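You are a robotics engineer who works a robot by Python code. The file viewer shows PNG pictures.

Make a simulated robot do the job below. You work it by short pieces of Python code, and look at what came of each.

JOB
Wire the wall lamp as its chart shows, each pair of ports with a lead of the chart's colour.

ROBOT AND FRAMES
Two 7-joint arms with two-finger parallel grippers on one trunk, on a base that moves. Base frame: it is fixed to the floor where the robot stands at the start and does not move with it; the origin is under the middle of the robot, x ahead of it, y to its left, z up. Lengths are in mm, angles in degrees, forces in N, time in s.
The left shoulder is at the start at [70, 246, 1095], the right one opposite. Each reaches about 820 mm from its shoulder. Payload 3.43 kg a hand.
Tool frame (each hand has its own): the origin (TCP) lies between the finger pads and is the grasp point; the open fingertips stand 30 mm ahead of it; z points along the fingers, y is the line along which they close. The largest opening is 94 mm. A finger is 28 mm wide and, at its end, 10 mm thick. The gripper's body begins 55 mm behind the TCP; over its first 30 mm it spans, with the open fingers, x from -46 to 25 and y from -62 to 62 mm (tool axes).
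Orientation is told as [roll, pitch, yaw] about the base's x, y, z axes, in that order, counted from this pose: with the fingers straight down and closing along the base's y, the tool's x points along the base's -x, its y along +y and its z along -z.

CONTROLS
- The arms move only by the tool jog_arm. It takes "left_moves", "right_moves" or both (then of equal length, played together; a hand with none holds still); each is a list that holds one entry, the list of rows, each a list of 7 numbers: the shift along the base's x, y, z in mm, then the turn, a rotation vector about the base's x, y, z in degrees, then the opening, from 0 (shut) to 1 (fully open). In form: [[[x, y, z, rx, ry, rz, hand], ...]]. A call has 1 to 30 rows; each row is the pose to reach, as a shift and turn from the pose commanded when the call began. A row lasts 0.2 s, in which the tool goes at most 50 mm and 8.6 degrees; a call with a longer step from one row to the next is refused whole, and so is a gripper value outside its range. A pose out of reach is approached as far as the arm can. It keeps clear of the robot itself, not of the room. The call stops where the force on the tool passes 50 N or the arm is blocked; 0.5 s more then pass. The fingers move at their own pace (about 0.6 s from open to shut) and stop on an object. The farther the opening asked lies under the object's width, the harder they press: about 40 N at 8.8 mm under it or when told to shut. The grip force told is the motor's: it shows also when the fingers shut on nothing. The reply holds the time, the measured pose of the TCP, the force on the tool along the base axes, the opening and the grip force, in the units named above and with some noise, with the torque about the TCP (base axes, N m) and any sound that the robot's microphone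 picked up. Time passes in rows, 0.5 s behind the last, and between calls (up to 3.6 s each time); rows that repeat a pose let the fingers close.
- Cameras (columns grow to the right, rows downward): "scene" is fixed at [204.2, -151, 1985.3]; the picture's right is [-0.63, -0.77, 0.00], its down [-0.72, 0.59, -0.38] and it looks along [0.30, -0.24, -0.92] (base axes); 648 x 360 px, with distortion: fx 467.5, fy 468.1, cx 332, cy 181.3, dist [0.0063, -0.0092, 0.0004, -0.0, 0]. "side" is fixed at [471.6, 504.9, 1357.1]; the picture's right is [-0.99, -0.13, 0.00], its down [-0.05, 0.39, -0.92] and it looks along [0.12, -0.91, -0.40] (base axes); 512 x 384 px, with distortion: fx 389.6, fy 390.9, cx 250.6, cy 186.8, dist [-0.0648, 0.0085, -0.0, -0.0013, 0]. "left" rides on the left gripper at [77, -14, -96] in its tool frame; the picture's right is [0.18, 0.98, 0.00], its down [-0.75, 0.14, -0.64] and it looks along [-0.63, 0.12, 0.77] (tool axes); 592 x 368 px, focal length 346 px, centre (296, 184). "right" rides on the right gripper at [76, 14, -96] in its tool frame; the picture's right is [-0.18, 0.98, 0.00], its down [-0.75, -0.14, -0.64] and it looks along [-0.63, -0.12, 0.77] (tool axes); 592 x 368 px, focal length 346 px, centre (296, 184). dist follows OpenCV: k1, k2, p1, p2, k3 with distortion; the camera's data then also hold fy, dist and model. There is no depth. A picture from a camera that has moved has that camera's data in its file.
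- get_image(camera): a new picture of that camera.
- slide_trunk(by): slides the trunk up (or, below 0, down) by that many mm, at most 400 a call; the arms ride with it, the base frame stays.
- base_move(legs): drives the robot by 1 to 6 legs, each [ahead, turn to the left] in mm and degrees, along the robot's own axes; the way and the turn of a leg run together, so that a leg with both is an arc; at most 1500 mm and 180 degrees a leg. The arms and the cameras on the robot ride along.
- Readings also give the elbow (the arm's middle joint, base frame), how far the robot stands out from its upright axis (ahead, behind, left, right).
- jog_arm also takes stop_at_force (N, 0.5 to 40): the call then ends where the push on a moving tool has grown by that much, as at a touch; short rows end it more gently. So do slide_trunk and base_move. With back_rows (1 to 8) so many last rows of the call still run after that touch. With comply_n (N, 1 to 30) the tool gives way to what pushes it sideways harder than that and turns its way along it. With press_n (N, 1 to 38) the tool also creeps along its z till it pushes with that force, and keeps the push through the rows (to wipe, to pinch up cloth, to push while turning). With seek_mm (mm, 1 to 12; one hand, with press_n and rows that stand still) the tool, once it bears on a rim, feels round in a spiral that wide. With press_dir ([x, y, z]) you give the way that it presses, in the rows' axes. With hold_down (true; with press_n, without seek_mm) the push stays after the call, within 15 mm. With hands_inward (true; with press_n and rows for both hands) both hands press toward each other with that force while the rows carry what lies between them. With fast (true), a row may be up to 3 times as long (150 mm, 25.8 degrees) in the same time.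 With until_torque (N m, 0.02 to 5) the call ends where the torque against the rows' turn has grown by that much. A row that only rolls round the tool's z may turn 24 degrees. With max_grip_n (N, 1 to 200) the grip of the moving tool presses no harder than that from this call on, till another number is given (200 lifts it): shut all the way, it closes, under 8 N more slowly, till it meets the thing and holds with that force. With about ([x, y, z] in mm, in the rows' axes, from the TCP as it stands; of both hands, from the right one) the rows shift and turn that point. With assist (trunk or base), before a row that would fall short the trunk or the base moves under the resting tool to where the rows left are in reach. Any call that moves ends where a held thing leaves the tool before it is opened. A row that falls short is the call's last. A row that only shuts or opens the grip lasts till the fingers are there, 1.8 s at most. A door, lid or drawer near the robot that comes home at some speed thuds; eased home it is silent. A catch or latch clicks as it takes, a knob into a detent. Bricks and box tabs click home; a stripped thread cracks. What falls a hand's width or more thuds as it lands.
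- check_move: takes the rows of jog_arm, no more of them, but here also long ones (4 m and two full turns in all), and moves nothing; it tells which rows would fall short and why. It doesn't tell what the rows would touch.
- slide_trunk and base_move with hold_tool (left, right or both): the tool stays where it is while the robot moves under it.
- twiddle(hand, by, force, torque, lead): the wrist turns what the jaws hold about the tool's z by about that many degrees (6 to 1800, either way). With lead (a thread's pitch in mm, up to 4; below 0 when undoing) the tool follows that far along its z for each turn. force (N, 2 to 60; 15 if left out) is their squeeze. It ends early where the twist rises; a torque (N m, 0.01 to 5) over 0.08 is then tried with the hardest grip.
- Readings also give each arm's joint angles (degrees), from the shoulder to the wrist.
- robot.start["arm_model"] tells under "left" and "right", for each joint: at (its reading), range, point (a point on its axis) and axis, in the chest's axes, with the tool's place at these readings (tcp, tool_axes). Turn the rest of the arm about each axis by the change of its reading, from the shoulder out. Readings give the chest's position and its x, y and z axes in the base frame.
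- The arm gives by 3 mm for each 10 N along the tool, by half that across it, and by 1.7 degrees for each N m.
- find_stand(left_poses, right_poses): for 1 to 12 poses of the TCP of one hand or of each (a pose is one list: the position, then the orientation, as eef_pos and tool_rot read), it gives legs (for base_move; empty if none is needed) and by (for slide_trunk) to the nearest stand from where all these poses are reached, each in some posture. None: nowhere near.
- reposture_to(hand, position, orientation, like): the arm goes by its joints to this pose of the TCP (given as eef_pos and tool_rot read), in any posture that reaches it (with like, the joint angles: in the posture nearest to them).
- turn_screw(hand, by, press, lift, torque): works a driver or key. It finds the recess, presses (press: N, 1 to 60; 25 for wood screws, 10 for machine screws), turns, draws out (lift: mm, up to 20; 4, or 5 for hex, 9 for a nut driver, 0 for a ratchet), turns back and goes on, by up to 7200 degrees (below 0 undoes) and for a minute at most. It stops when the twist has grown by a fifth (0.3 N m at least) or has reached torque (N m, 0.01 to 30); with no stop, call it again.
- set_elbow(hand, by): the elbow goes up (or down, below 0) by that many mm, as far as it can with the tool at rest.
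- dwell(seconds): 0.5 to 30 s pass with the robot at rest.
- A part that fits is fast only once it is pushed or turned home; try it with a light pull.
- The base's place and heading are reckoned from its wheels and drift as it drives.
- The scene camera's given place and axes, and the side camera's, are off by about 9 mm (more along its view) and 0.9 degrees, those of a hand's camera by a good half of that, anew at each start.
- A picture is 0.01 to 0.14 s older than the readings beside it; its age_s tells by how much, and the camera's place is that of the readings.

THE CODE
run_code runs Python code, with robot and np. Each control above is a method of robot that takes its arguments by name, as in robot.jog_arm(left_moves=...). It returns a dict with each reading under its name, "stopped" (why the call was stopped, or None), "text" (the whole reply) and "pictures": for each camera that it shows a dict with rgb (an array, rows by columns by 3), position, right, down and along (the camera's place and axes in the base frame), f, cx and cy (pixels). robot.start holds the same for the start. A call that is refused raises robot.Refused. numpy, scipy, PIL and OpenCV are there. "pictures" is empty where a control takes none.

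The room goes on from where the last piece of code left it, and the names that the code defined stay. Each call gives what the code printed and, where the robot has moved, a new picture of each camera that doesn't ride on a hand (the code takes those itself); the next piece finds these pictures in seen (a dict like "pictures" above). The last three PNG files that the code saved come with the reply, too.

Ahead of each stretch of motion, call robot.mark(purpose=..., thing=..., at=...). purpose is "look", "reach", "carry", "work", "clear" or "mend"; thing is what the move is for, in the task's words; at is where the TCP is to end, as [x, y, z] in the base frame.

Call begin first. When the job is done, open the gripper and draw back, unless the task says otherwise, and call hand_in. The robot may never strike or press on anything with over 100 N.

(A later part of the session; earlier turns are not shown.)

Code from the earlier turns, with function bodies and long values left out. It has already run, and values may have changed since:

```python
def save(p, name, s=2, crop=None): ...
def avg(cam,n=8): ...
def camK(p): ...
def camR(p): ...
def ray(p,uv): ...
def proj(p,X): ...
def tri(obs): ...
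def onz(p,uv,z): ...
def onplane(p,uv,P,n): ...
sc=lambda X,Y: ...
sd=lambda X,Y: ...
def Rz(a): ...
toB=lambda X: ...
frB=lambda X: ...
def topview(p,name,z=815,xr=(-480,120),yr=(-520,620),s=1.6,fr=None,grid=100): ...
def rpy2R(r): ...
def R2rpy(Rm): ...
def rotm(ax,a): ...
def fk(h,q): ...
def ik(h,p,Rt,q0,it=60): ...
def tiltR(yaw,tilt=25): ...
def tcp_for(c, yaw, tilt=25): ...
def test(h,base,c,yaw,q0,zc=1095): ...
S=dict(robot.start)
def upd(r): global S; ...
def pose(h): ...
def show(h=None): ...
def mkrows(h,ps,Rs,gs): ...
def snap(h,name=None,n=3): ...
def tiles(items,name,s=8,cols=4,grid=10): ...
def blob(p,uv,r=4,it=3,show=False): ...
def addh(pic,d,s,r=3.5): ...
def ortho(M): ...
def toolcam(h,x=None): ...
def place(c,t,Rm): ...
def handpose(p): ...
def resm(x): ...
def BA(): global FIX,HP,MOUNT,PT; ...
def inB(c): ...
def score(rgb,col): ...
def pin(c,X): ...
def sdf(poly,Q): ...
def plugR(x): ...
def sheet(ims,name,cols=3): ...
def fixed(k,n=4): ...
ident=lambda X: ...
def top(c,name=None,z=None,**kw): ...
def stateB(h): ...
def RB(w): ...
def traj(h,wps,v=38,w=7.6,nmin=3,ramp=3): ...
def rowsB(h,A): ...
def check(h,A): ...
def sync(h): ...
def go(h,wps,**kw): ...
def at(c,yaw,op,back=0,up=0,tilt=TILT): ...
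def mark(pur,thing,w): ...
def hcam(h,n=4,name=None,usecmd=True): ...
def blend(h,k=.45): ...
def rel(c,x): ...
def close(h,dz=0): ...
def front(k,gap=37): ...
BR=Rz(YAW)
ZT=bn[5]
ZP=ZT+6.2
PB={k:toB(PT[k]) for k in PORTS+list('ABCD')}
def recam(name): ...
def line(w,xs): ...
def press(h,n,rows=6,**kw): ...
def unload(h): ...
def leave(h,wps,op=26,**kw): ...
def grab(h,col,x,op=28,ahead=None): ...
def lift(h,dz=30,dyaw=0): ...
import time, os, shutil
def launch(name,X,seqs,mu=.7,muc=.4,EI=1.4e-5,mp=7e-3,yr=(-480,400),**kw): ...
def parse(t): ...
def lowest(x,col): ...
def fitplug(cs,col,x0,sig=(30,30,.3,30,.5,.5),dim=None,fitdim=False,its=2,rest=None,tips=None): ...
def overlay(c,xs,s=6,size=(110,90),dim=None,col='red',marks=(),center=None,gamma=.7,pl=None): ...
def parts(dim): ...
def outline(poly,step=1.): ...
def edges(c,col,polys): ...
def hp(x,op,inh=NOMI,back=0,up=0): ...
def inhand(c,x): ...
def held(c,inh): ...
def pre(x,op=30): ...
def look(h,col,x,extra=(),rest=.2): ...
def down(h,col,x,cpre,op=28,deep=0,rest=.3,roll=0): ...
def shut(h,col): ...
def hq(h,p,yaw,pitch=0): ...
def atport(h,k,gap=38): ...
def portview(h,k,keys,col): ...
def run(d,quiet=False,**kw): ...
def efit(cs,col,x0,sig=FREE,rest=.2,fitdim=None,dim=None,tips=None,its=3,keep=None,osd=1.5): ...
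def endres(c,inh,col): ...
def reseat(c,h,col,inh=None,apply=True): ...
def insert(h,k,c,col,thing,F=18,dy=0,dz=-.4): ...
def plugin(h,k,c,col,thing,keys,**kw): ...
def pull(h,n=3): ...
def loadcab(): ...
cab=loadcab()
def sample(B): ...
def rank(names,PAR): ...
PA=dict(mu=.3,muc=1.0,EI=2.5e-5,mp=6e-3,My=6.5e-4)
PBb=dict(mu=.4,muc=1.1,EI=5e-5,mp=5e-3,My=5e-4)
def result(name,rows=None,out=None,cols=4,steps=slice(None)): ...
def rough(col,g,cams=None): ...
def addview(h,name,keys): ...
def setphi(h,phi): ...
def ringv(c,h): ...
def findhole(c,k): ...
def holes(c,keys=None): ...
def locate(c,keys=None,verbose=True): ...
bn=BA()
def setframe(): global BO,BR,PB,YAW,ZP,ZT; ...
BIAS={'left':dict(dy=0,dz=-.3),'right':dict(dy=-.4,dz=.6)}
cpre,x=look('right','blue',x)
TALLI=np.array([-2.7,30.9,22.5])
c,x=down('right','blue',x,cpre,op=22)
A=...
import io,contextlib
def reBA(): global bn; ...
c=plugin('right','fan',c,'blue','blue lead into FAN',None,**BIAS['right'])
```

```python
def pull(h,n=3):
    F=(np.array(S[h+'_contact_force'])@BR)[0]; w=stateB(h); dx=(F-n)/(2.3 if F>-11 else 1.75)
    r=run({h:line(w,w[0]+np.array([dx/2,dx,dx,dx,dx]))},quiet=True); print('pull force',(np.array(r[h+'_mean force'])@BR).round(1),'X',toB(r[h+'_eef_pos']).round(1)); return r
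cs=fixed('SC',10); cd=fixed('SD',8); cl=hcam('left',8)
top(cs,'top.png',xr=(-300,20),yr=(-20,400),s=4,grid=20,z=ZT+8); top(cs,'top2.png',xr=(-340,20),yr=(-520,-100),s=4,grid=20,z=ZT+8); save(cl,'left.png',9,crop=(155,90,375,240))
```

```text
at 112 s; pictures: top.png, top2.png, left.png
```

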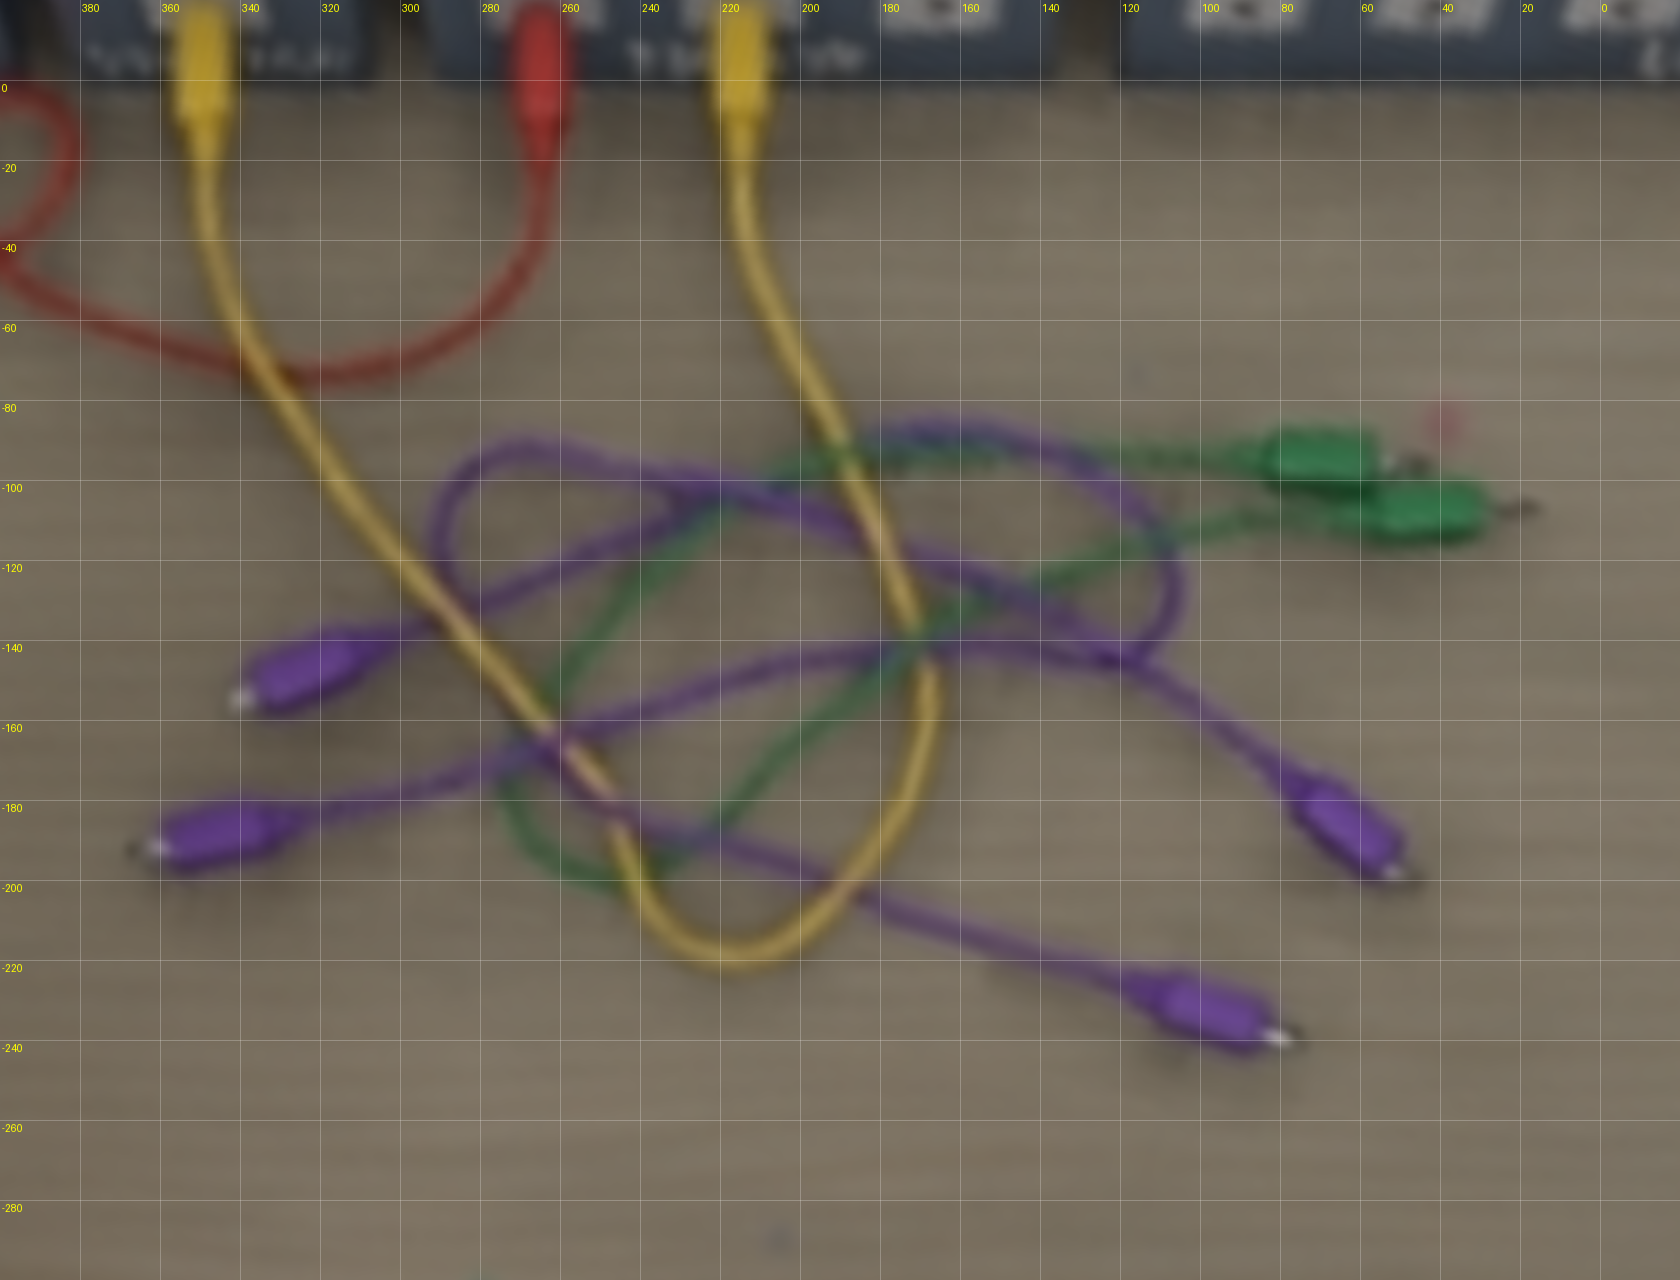

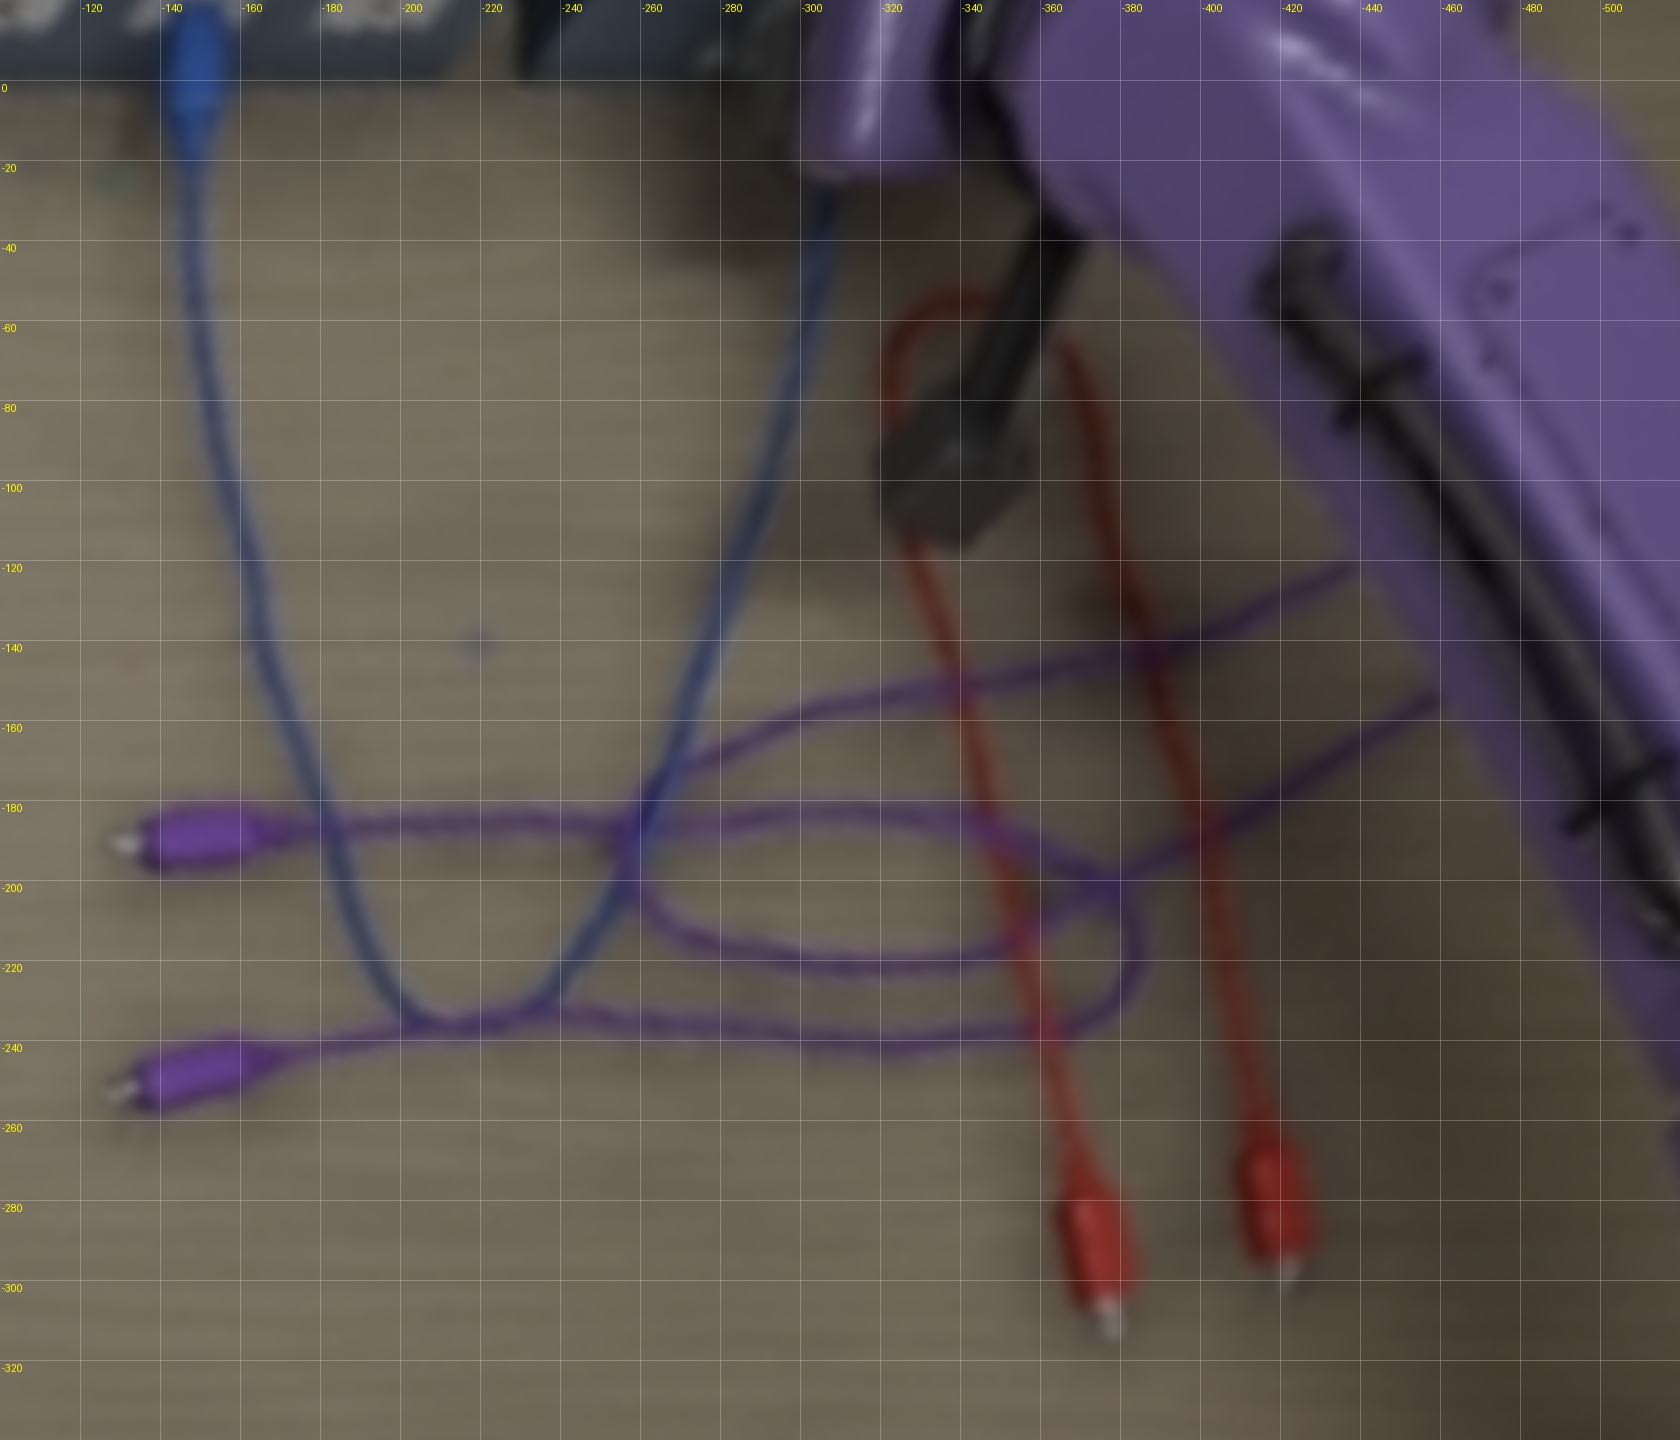

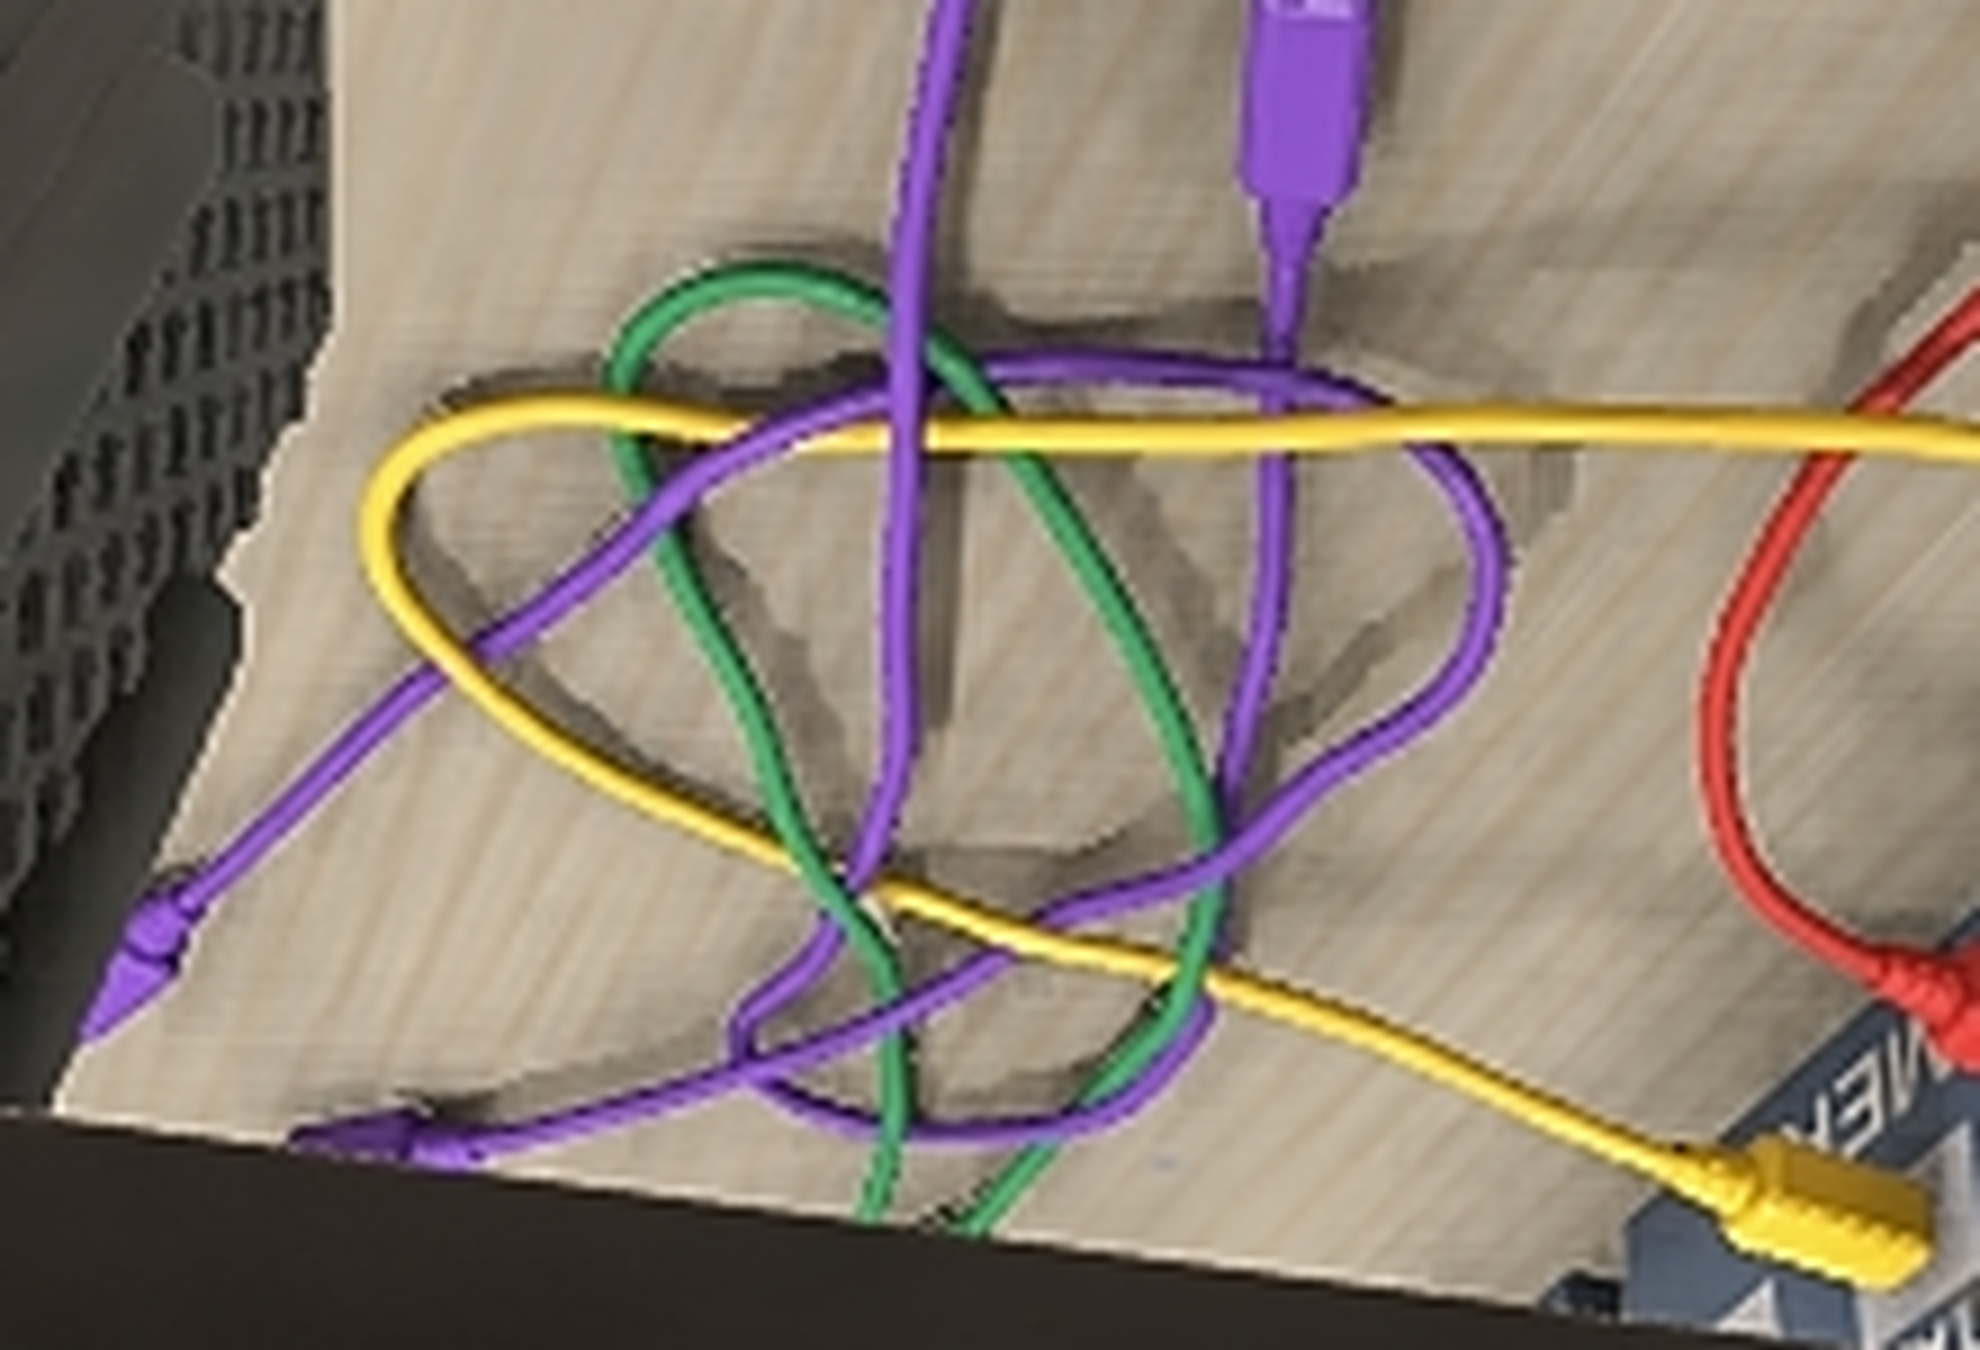

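```python
LEFT2={'y':[(-14,343),(-55,343),(-80,333),(-108,311),(-135,286),(-163,261),(-183,248),(-200,241),(-214,232),(-219,216),(-212,200),(-200,188),(-180,174),(-160,168),(-140,171),(-115,181),(-95,191),(-70,207),(-50,213),(-14,213.5)],
'g':[(-95,70),(-94,110),(-95,135),(-96,165),(-97,192),(-107,218),(-125,238),(-152,261),(-168,273),(-185,273),(-198,258),(-200,243),(-189,224),(-168,205),(-140,175),(-128,150),(-114,112),(-109,80),(-108,42)],
'P1':[(-148,324),(-134,290),(-117,250),(-101,220),(-91,192),(-88,165),(-95,133),(-113,111),(-130,106),(-144,118),(-144,150),(-145,172),(-149,210),(-164,260),(-169,274),(-180,305),(-189,347)],
'P2':[(-187,63),(-165,93),(-145,119),(-128,152),(-115,181),(-104,218),(-97,245),(-92,270),(-100,286),(-118,293),(-134,291),(-152,279),(-167,266),(-183,246),(-189,224),(-200,188),(-218,145),(-233,97)]}
OL2={**cab.OL,('P1','P2'):'UUUO'}
RIGHT2={'b':[(-14,-138),(-55,-140),(-90,-148),(-130,-162),(-170,-177),(-187,-183),(-215,-191),(-233,-202),(-242,-218),(-234,-233),(-215,-248),(-195,-259),(-175,-266),(-140,-275),(-100,-285),(-55,-291),(-14,-291)],
'r':[(x+3,y+2) for x,y in cab.RIGHT['r']],
'P3':[(-189,-149),(-187,-183),(-186,-225),(-186,-260),(-183,-310),(-188,-348),(-201,-377),(-218,-384),(-235,-374),(-239,-358),(-241,-320),(-236,-270),(-233,-236),(-236,-205),(-248,-149)],
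'P4':[(-105,-466),(-122,-438),(-143,-387),(-152,-340),(-158,-302),(-171,-270),(-185,-256),(-200,-255),(-214,-270),(-221,-310),(-216,-354),(-201,-379),(-188,-403),(-154,-458),(-140,-484)]}
def seat(X,plugs):
    for pl in plugs:
        k,e=cab.PLG[pl]; a=X[k] if e==0 else X[k][::-1]; s=np.r_[0,np.cumsum(np.linalg.norm(np.diff(a[:,:2],axis=0),axis=1))]
        z=45*(1+np.cos(np.pi*np.clip((s-46)/135,0,1)))/2; a[:,2]=np.maximum(a[:,2],z)
    return X
XL2=seat(cab.build(LEFT2,OL2),['y1','y2']); XR2=seat(cab.build(RIGHT2,cab.OR),['b1','b2'])
print({k:round(np.linalg.norm(np.diff(v[3:-3],axis=0),axis=1).sum()) for k,v in {**XL2,**XR2}.items()})
def ext(pl,port,heap,land,h=590):
    P=np.array(cab.PORT[port][:2],float)+[-90,0]; L=np.array(land,float); H=np.array(heap,float)
    return (pl,port,[(*H,200,30),(*(H*.8+L*.2),430,55),(*(H*.3+L*.7),h,60),(*L,h-90,50),(*(L*.4+P*.6),270,20)])
G2=ext('g2','sensor',(-150,90),(-230,-20)); G1=('g1','dsens')
P1b=ext('P1b','d1',(-190,230),(-300,200)); P1a=ext('P1a','d1',(-170,280),(-300,200)); P2a=ext('P2a','d3',(-190,130),(-300,50)); P2b=ext('P2b','d3',(-220,150),(-300,50))
Q=[[G2,G1,P1b,P2a],[G2,G1,P2b,P1b],[G2,G1,P2a,P1b],[P1b,G2,G1,P2b],[P2a,G2,G1,P1b],[P2b,G2,G1,P1b],[P1b,P2a,G2,G1]]
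pr=[launch('a',XL2,Q,fixed=['y1','y2'],**PA),launch('b',XL2,Q,fixed=['y1','y2'],**PBb)]
t0=time.time(); [p.wait() for p in pr]; print(time.time()-t0)
for n in 'ab': result(n,out='s%s.png'%n)
```

```text
{'y': 460, 'g': 472, 'P1': 458, 'P2': 468, 'b': 466, 'r': 449, 'P3': 451, 'P4': 454}
256.75741600990295
a done
0 g2>sensor[T0.7 c67 z6] g1>dsens[T0.6 c7 z14] P1b>d1[T0.4 c77 z6] P2a>d3[T1.0 c20 z17]
1 g2>sensor[T0.7 c67 z6] g1>dsens[T0.6 c7 z14] P2b>d3[T1.4 c102 z7] P1b>d1[T4.4 c9 z8]
2 g2>sensor[T0.7 c67 z6] g1>dsens[T0.6 c7 z14] P2a>d3[T0.8 c33 z12] P1b>d1[T5.5 c8 z7]
3 P1b>d1[T0.5 c74 z6] g2>sensor[T1.0 c11 z6] g1>dsens[T0.8 c1 z15] P2b>d3[T1.9 c46 z7]
4 P2a>d3[T1.3 c70 z6] g2>sensor[T2.6 c24 z7] g1>dsens[T5.4 c8 z7] P1b>d1[T0.2 c64 z7]
5 P2b>d3[T2.8 c90 z6] g2>sensor[T0.2 c11 z7] g1>dsens[T0.0 c51 z6] P1b>d1[T0.2 c9 z6]
6 P1b>d1[T0.5 c74 z6] P2a>d3[T1.4 c61 z6] g2>sensor[T3.2 c53 z8] g1>dsens[T6.0 c6 z22]
b done
0 g2>sensor[T1.1 c69 z6] g1>dsens[T1.2 c7 z14] P1b>d1[T0.5 c17 z7] P2a>d3[T1.0 c10 z6]
1 g2>sensor[T1.1 c69 z6] g1>dsens[T1.2 c7 z14] P2b>d3[T2.3 c80 z7] P1b>d1[T0.3 c6 z10]
2 g2>sensor[T1.1 c69 z6] g1>dsens[T1.2 c7 z14] P2a>d3[T1.1 c10 z13] P1b>d1[T0.2 c4 z6]
3 P1b>d1[T0.6 c74 z6] g2>sensor[T1.2 c20 z7] g1>dsens[T1.1 c5 z14] P2b>d3[T2.2 c82 z7]
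4 P2a>d3[T1.6 c71 z6] g2>sensor[T1.7 c3 z8] g1>dsens[T7.3 c7 z12] P1b>d1[T0.2 c90 z7]
5 P2b>d3[T3.0 c87 z6] g2>sensor[T0.4 c18 z7] g1>dsens[T0.0 c56 z7] P1b>d1[T0.2 c1 z13]
6 P1b>d1[T0.6 c74 z6] P2a>d3[T1.7 c59 z6] g2>sensor[T1.9 c10 z7] g1>dsens[T0.4 c9 z21]
at 112 s; pictures: sa.png, sb.png
```

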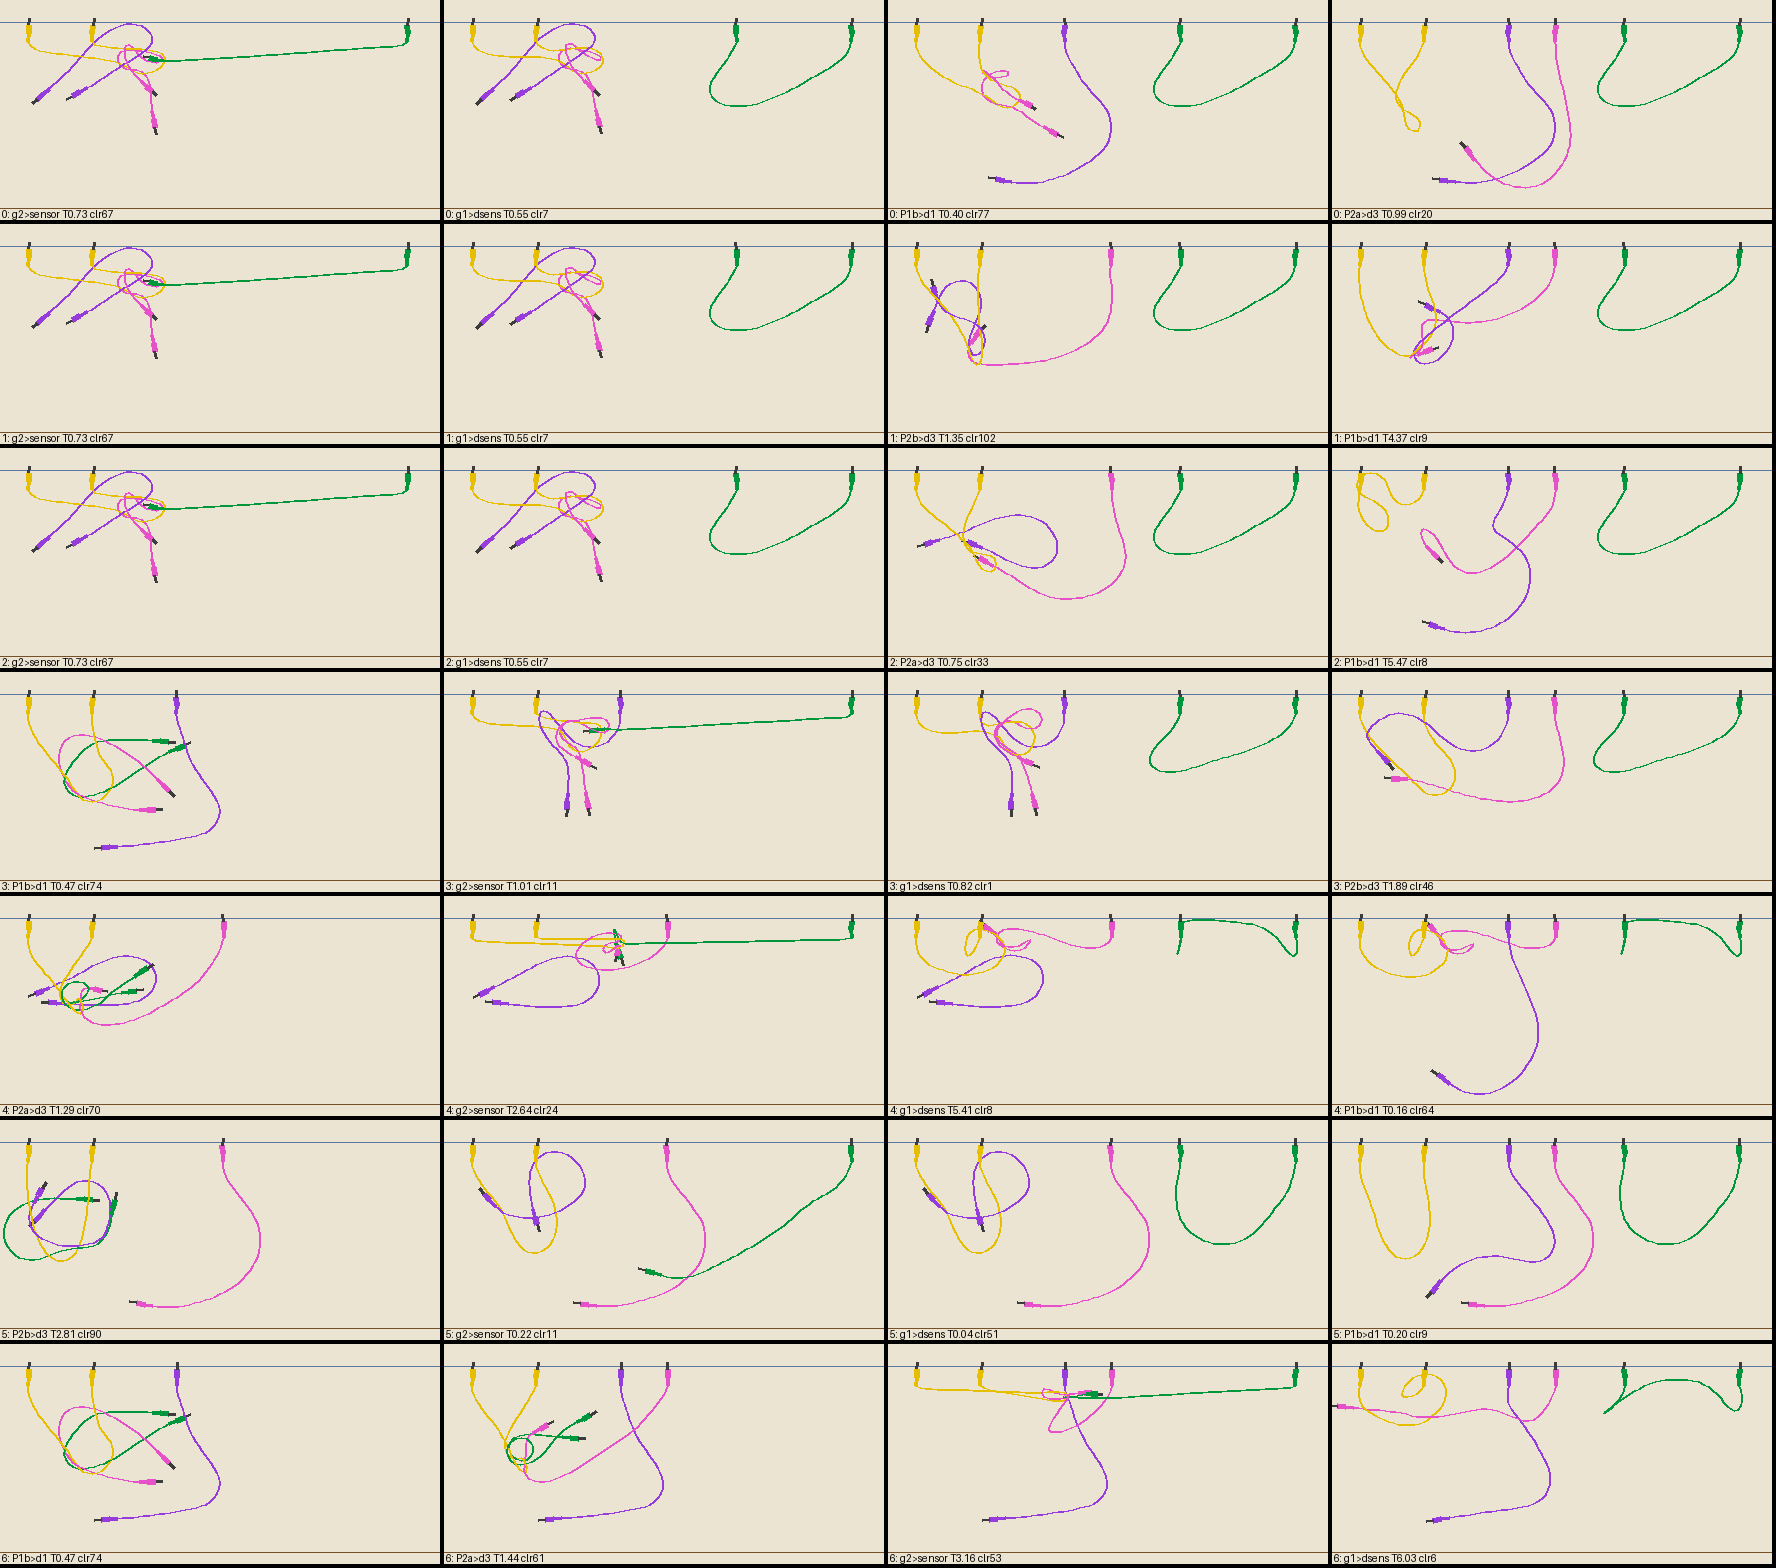

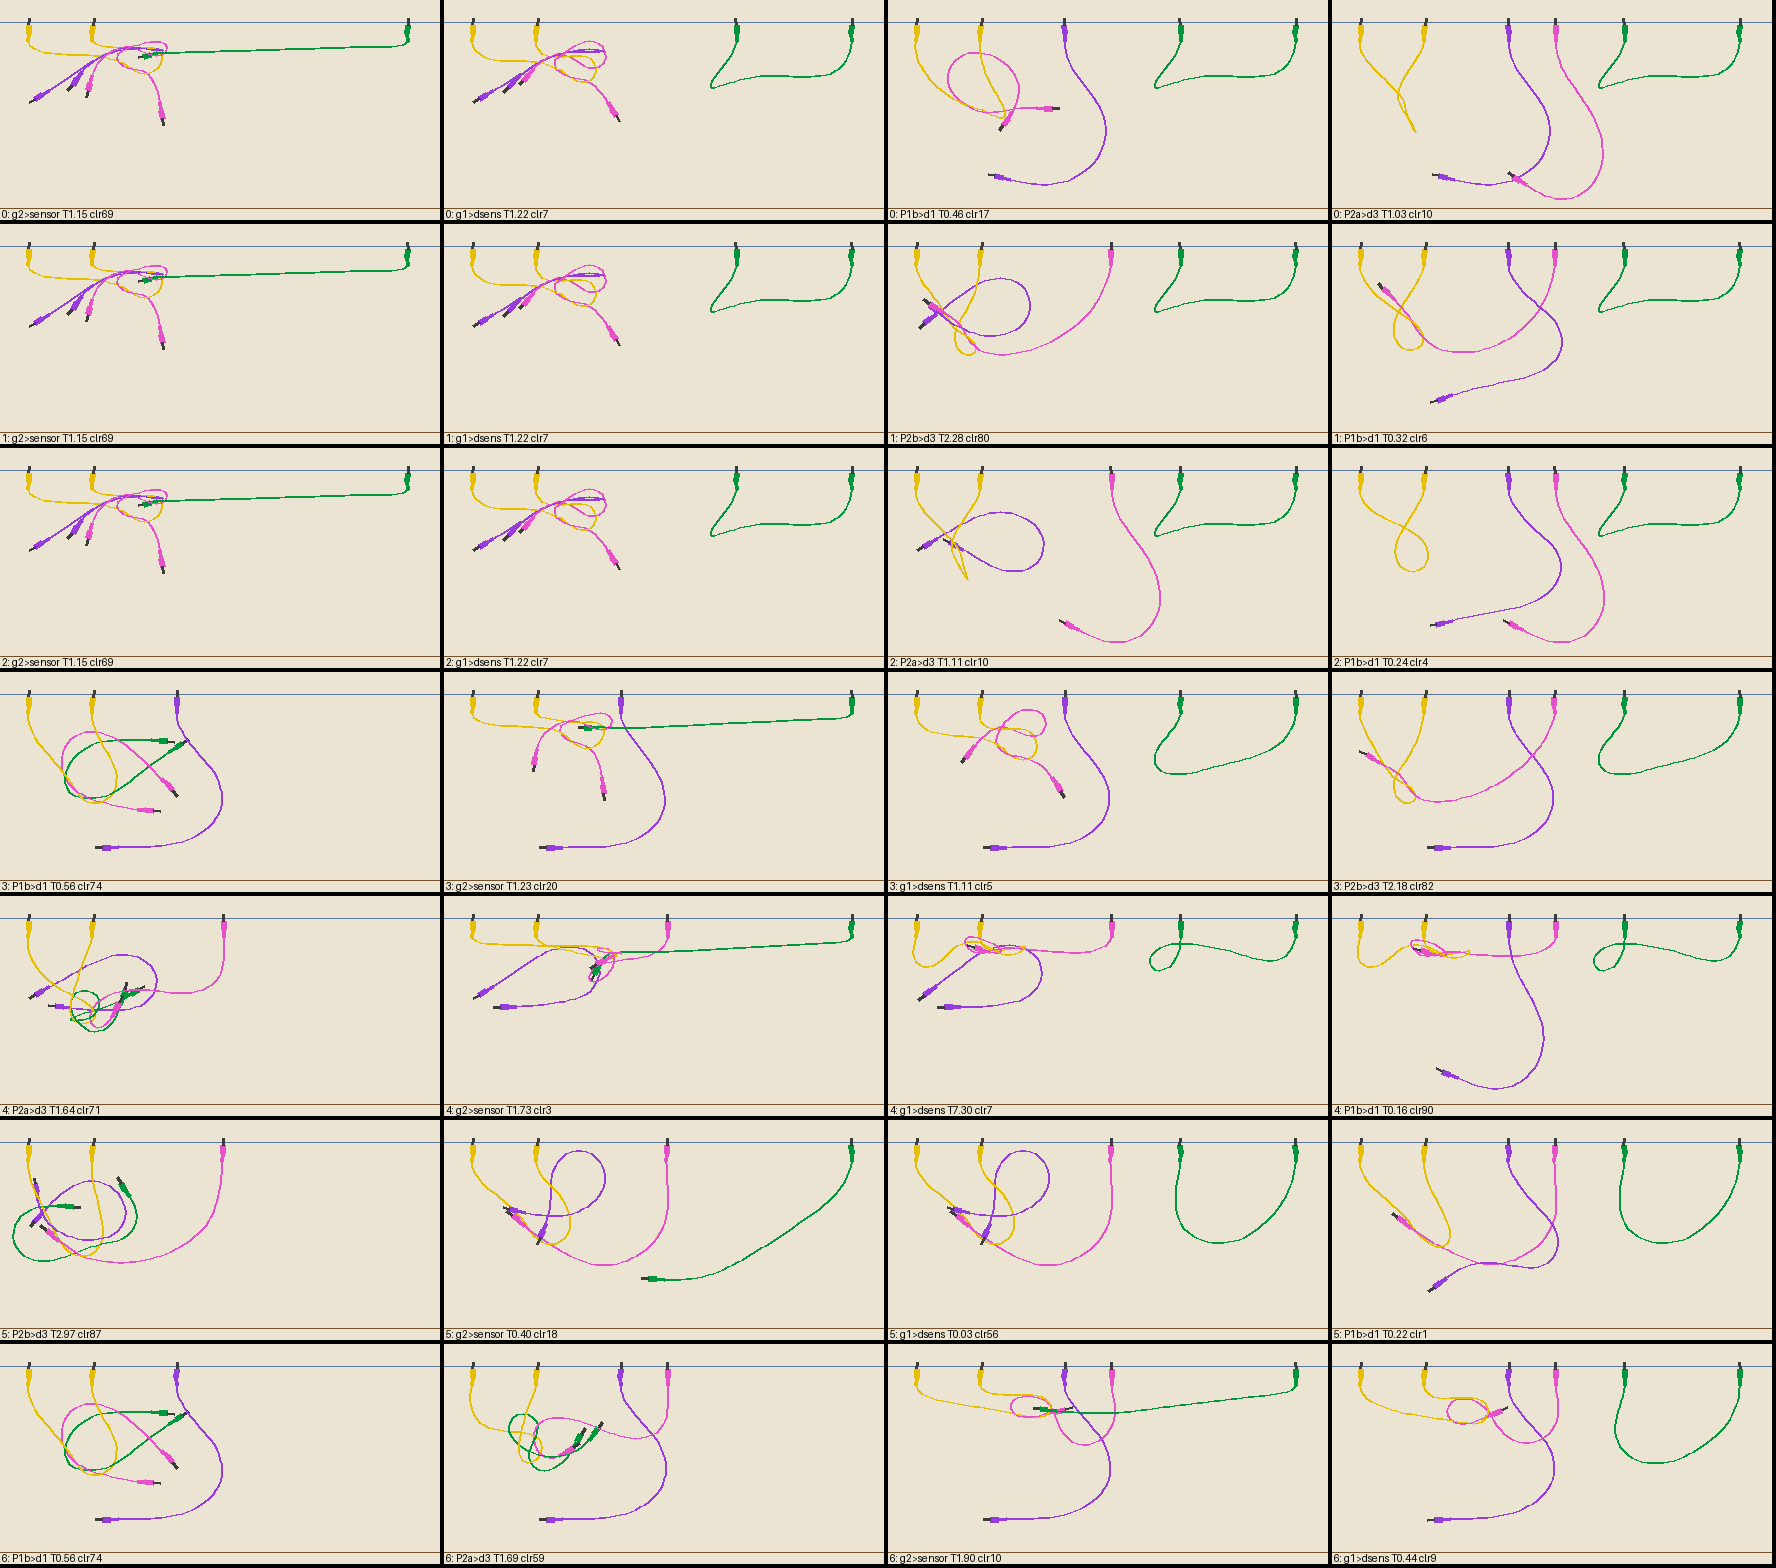

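```python
X3={k:v for k,v in XL2.items() if k!='P1'}
gl=('g2','sensor',[(-150,-80,130,15),(-200,-330,210,20),(-220,-500,230,15),(-150,-450,130)])
gm=('g2','sensor',[(-150,-30,200,30),(-200,-250,370,35),(-230,-440,400,30),(-170,-430,200,10)])
g1l=('g1','sensor',gl[2])
def far(pl,port,z=330): return (pl,port,[(-220,0,z*.5,25),(-270,-250,z*.9,30),(-290,-420,z,30),(-220,-200,180,10)])
Q=[[gl,G1,('P2b','d3'),('P2a','A')],[gm,G1,('P2a','d3'),('P2b','A')],[gm,G1,far('P2b','d3'),('P2a','A')],[gl,G1,far('P2a','d3'),('P2b','A')],
   [far('P2b','d3'),gl,G1,('P2a','A')],[far('P2a','d3'),gl,G1,('P2b','A')],[g1l,('g2','dsens'),('P2b','d3'),('P2a','A')]]
pr=[launch('a',X3,Q,fixed=['y1','y2'],**PA),launch('b',X3,Q,fixed=['y1','y2'],**PBb)]
t0=time.time(); [p.wait() for p in pr]; print(time.time()-t0)
for n in 'ab': result(n,out='s%s.png'%n)
```

```text
146.73896074295044
a done
0 g2>sensor[T3.4 c76 z6] g1>dsens[T0.8 c10 z17] P2b>d3[T1.2 c68 z6] P2a>A[T0.3 c5 z9]
1 g2>sensor[T2.5 c76 z6] g1>dsens[T0.0 c436 z7] P2a>d3[T0.1 c92 z6] P2b>A[T0.1 c63 z6]
2 g2>sensor[T2.5 c76 z6] g1>dsens[T0.0 c436 z7] P2b>d3[T1.3 c60 z7] P2a>A[T0.0 c41 z6]
3 g2>sensor[T3.4 c76 z6] g1>dsens[T0.7 c11 z16] P2a>d3[T1.8 c4 z8] P2b>A[T0.0 c159 z6]
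4 P2b>d3[T3.6 c91 z6] g2>sensor[T0.8 c104 z9] g1>dsens[T0.0 c18 z6] P2a>A[T0.0 c78 z6]
5 P2a>d3[T2.4 c80 z6] g2>sensor[T5.6 c1 z7] g1>dsens[T6.1 c42 z17] P2b>A[T0.1 c27 z7]
6 g1>sensor[T3.0 c70 z6] g2>dsens[T0.5 c3 z14] P2b>d3[T2.5 c61 z8] P2a>A[T2.1 c174 z7]
b done
0 g2>sensor[T5.2 c76 z6] g1>dsens[T2.7 c4 z15] P2b>d3[T0.8 c27 z6] P2a>A[T2.8 c30 z8]
1 g2>sensor[T5.3 c76 z6] g1>dsens[T7.5 c15 z9] P2a>d3[T0.7 c18 z6] P2b>A[T0.1 c64 z6]
2 g2>sensor[T5.3 c76 z6] g1>dsens[T7.5 c15 z9] P2b>d3[T0.1 c64 z7] P2a>A[T0.3 c9 z9]
3 g2>sensor[T5.2 c76 z6] g1>dsens[T6.7 c9 z12] P2a>d3[T2.3 c8 z6] P2b>A[T3.1 c10 z6]
4 P2b>d3[T4.2 c87 z6] g2>sensor[T0.7 c56 z6] g1>dsens[T0.0 c27 z6] P2a>A[T0.1 c11 z6]
5 P2a>d3[T2.1 c79 z6] g2>sensor[T1.3 c90 z7] g1>dsens[T0.0 c23 z6] P2b>A[T0.0 c80 z6]
6 g1>sensor[T2.5 c68 z6] g2>dsens[T0.6 c40 z8] P2b>d3[T0.6 c17 z11] P2a>A[T1.2 c153 z7]
at 112 s; pictures: sa.png, sb.png
```

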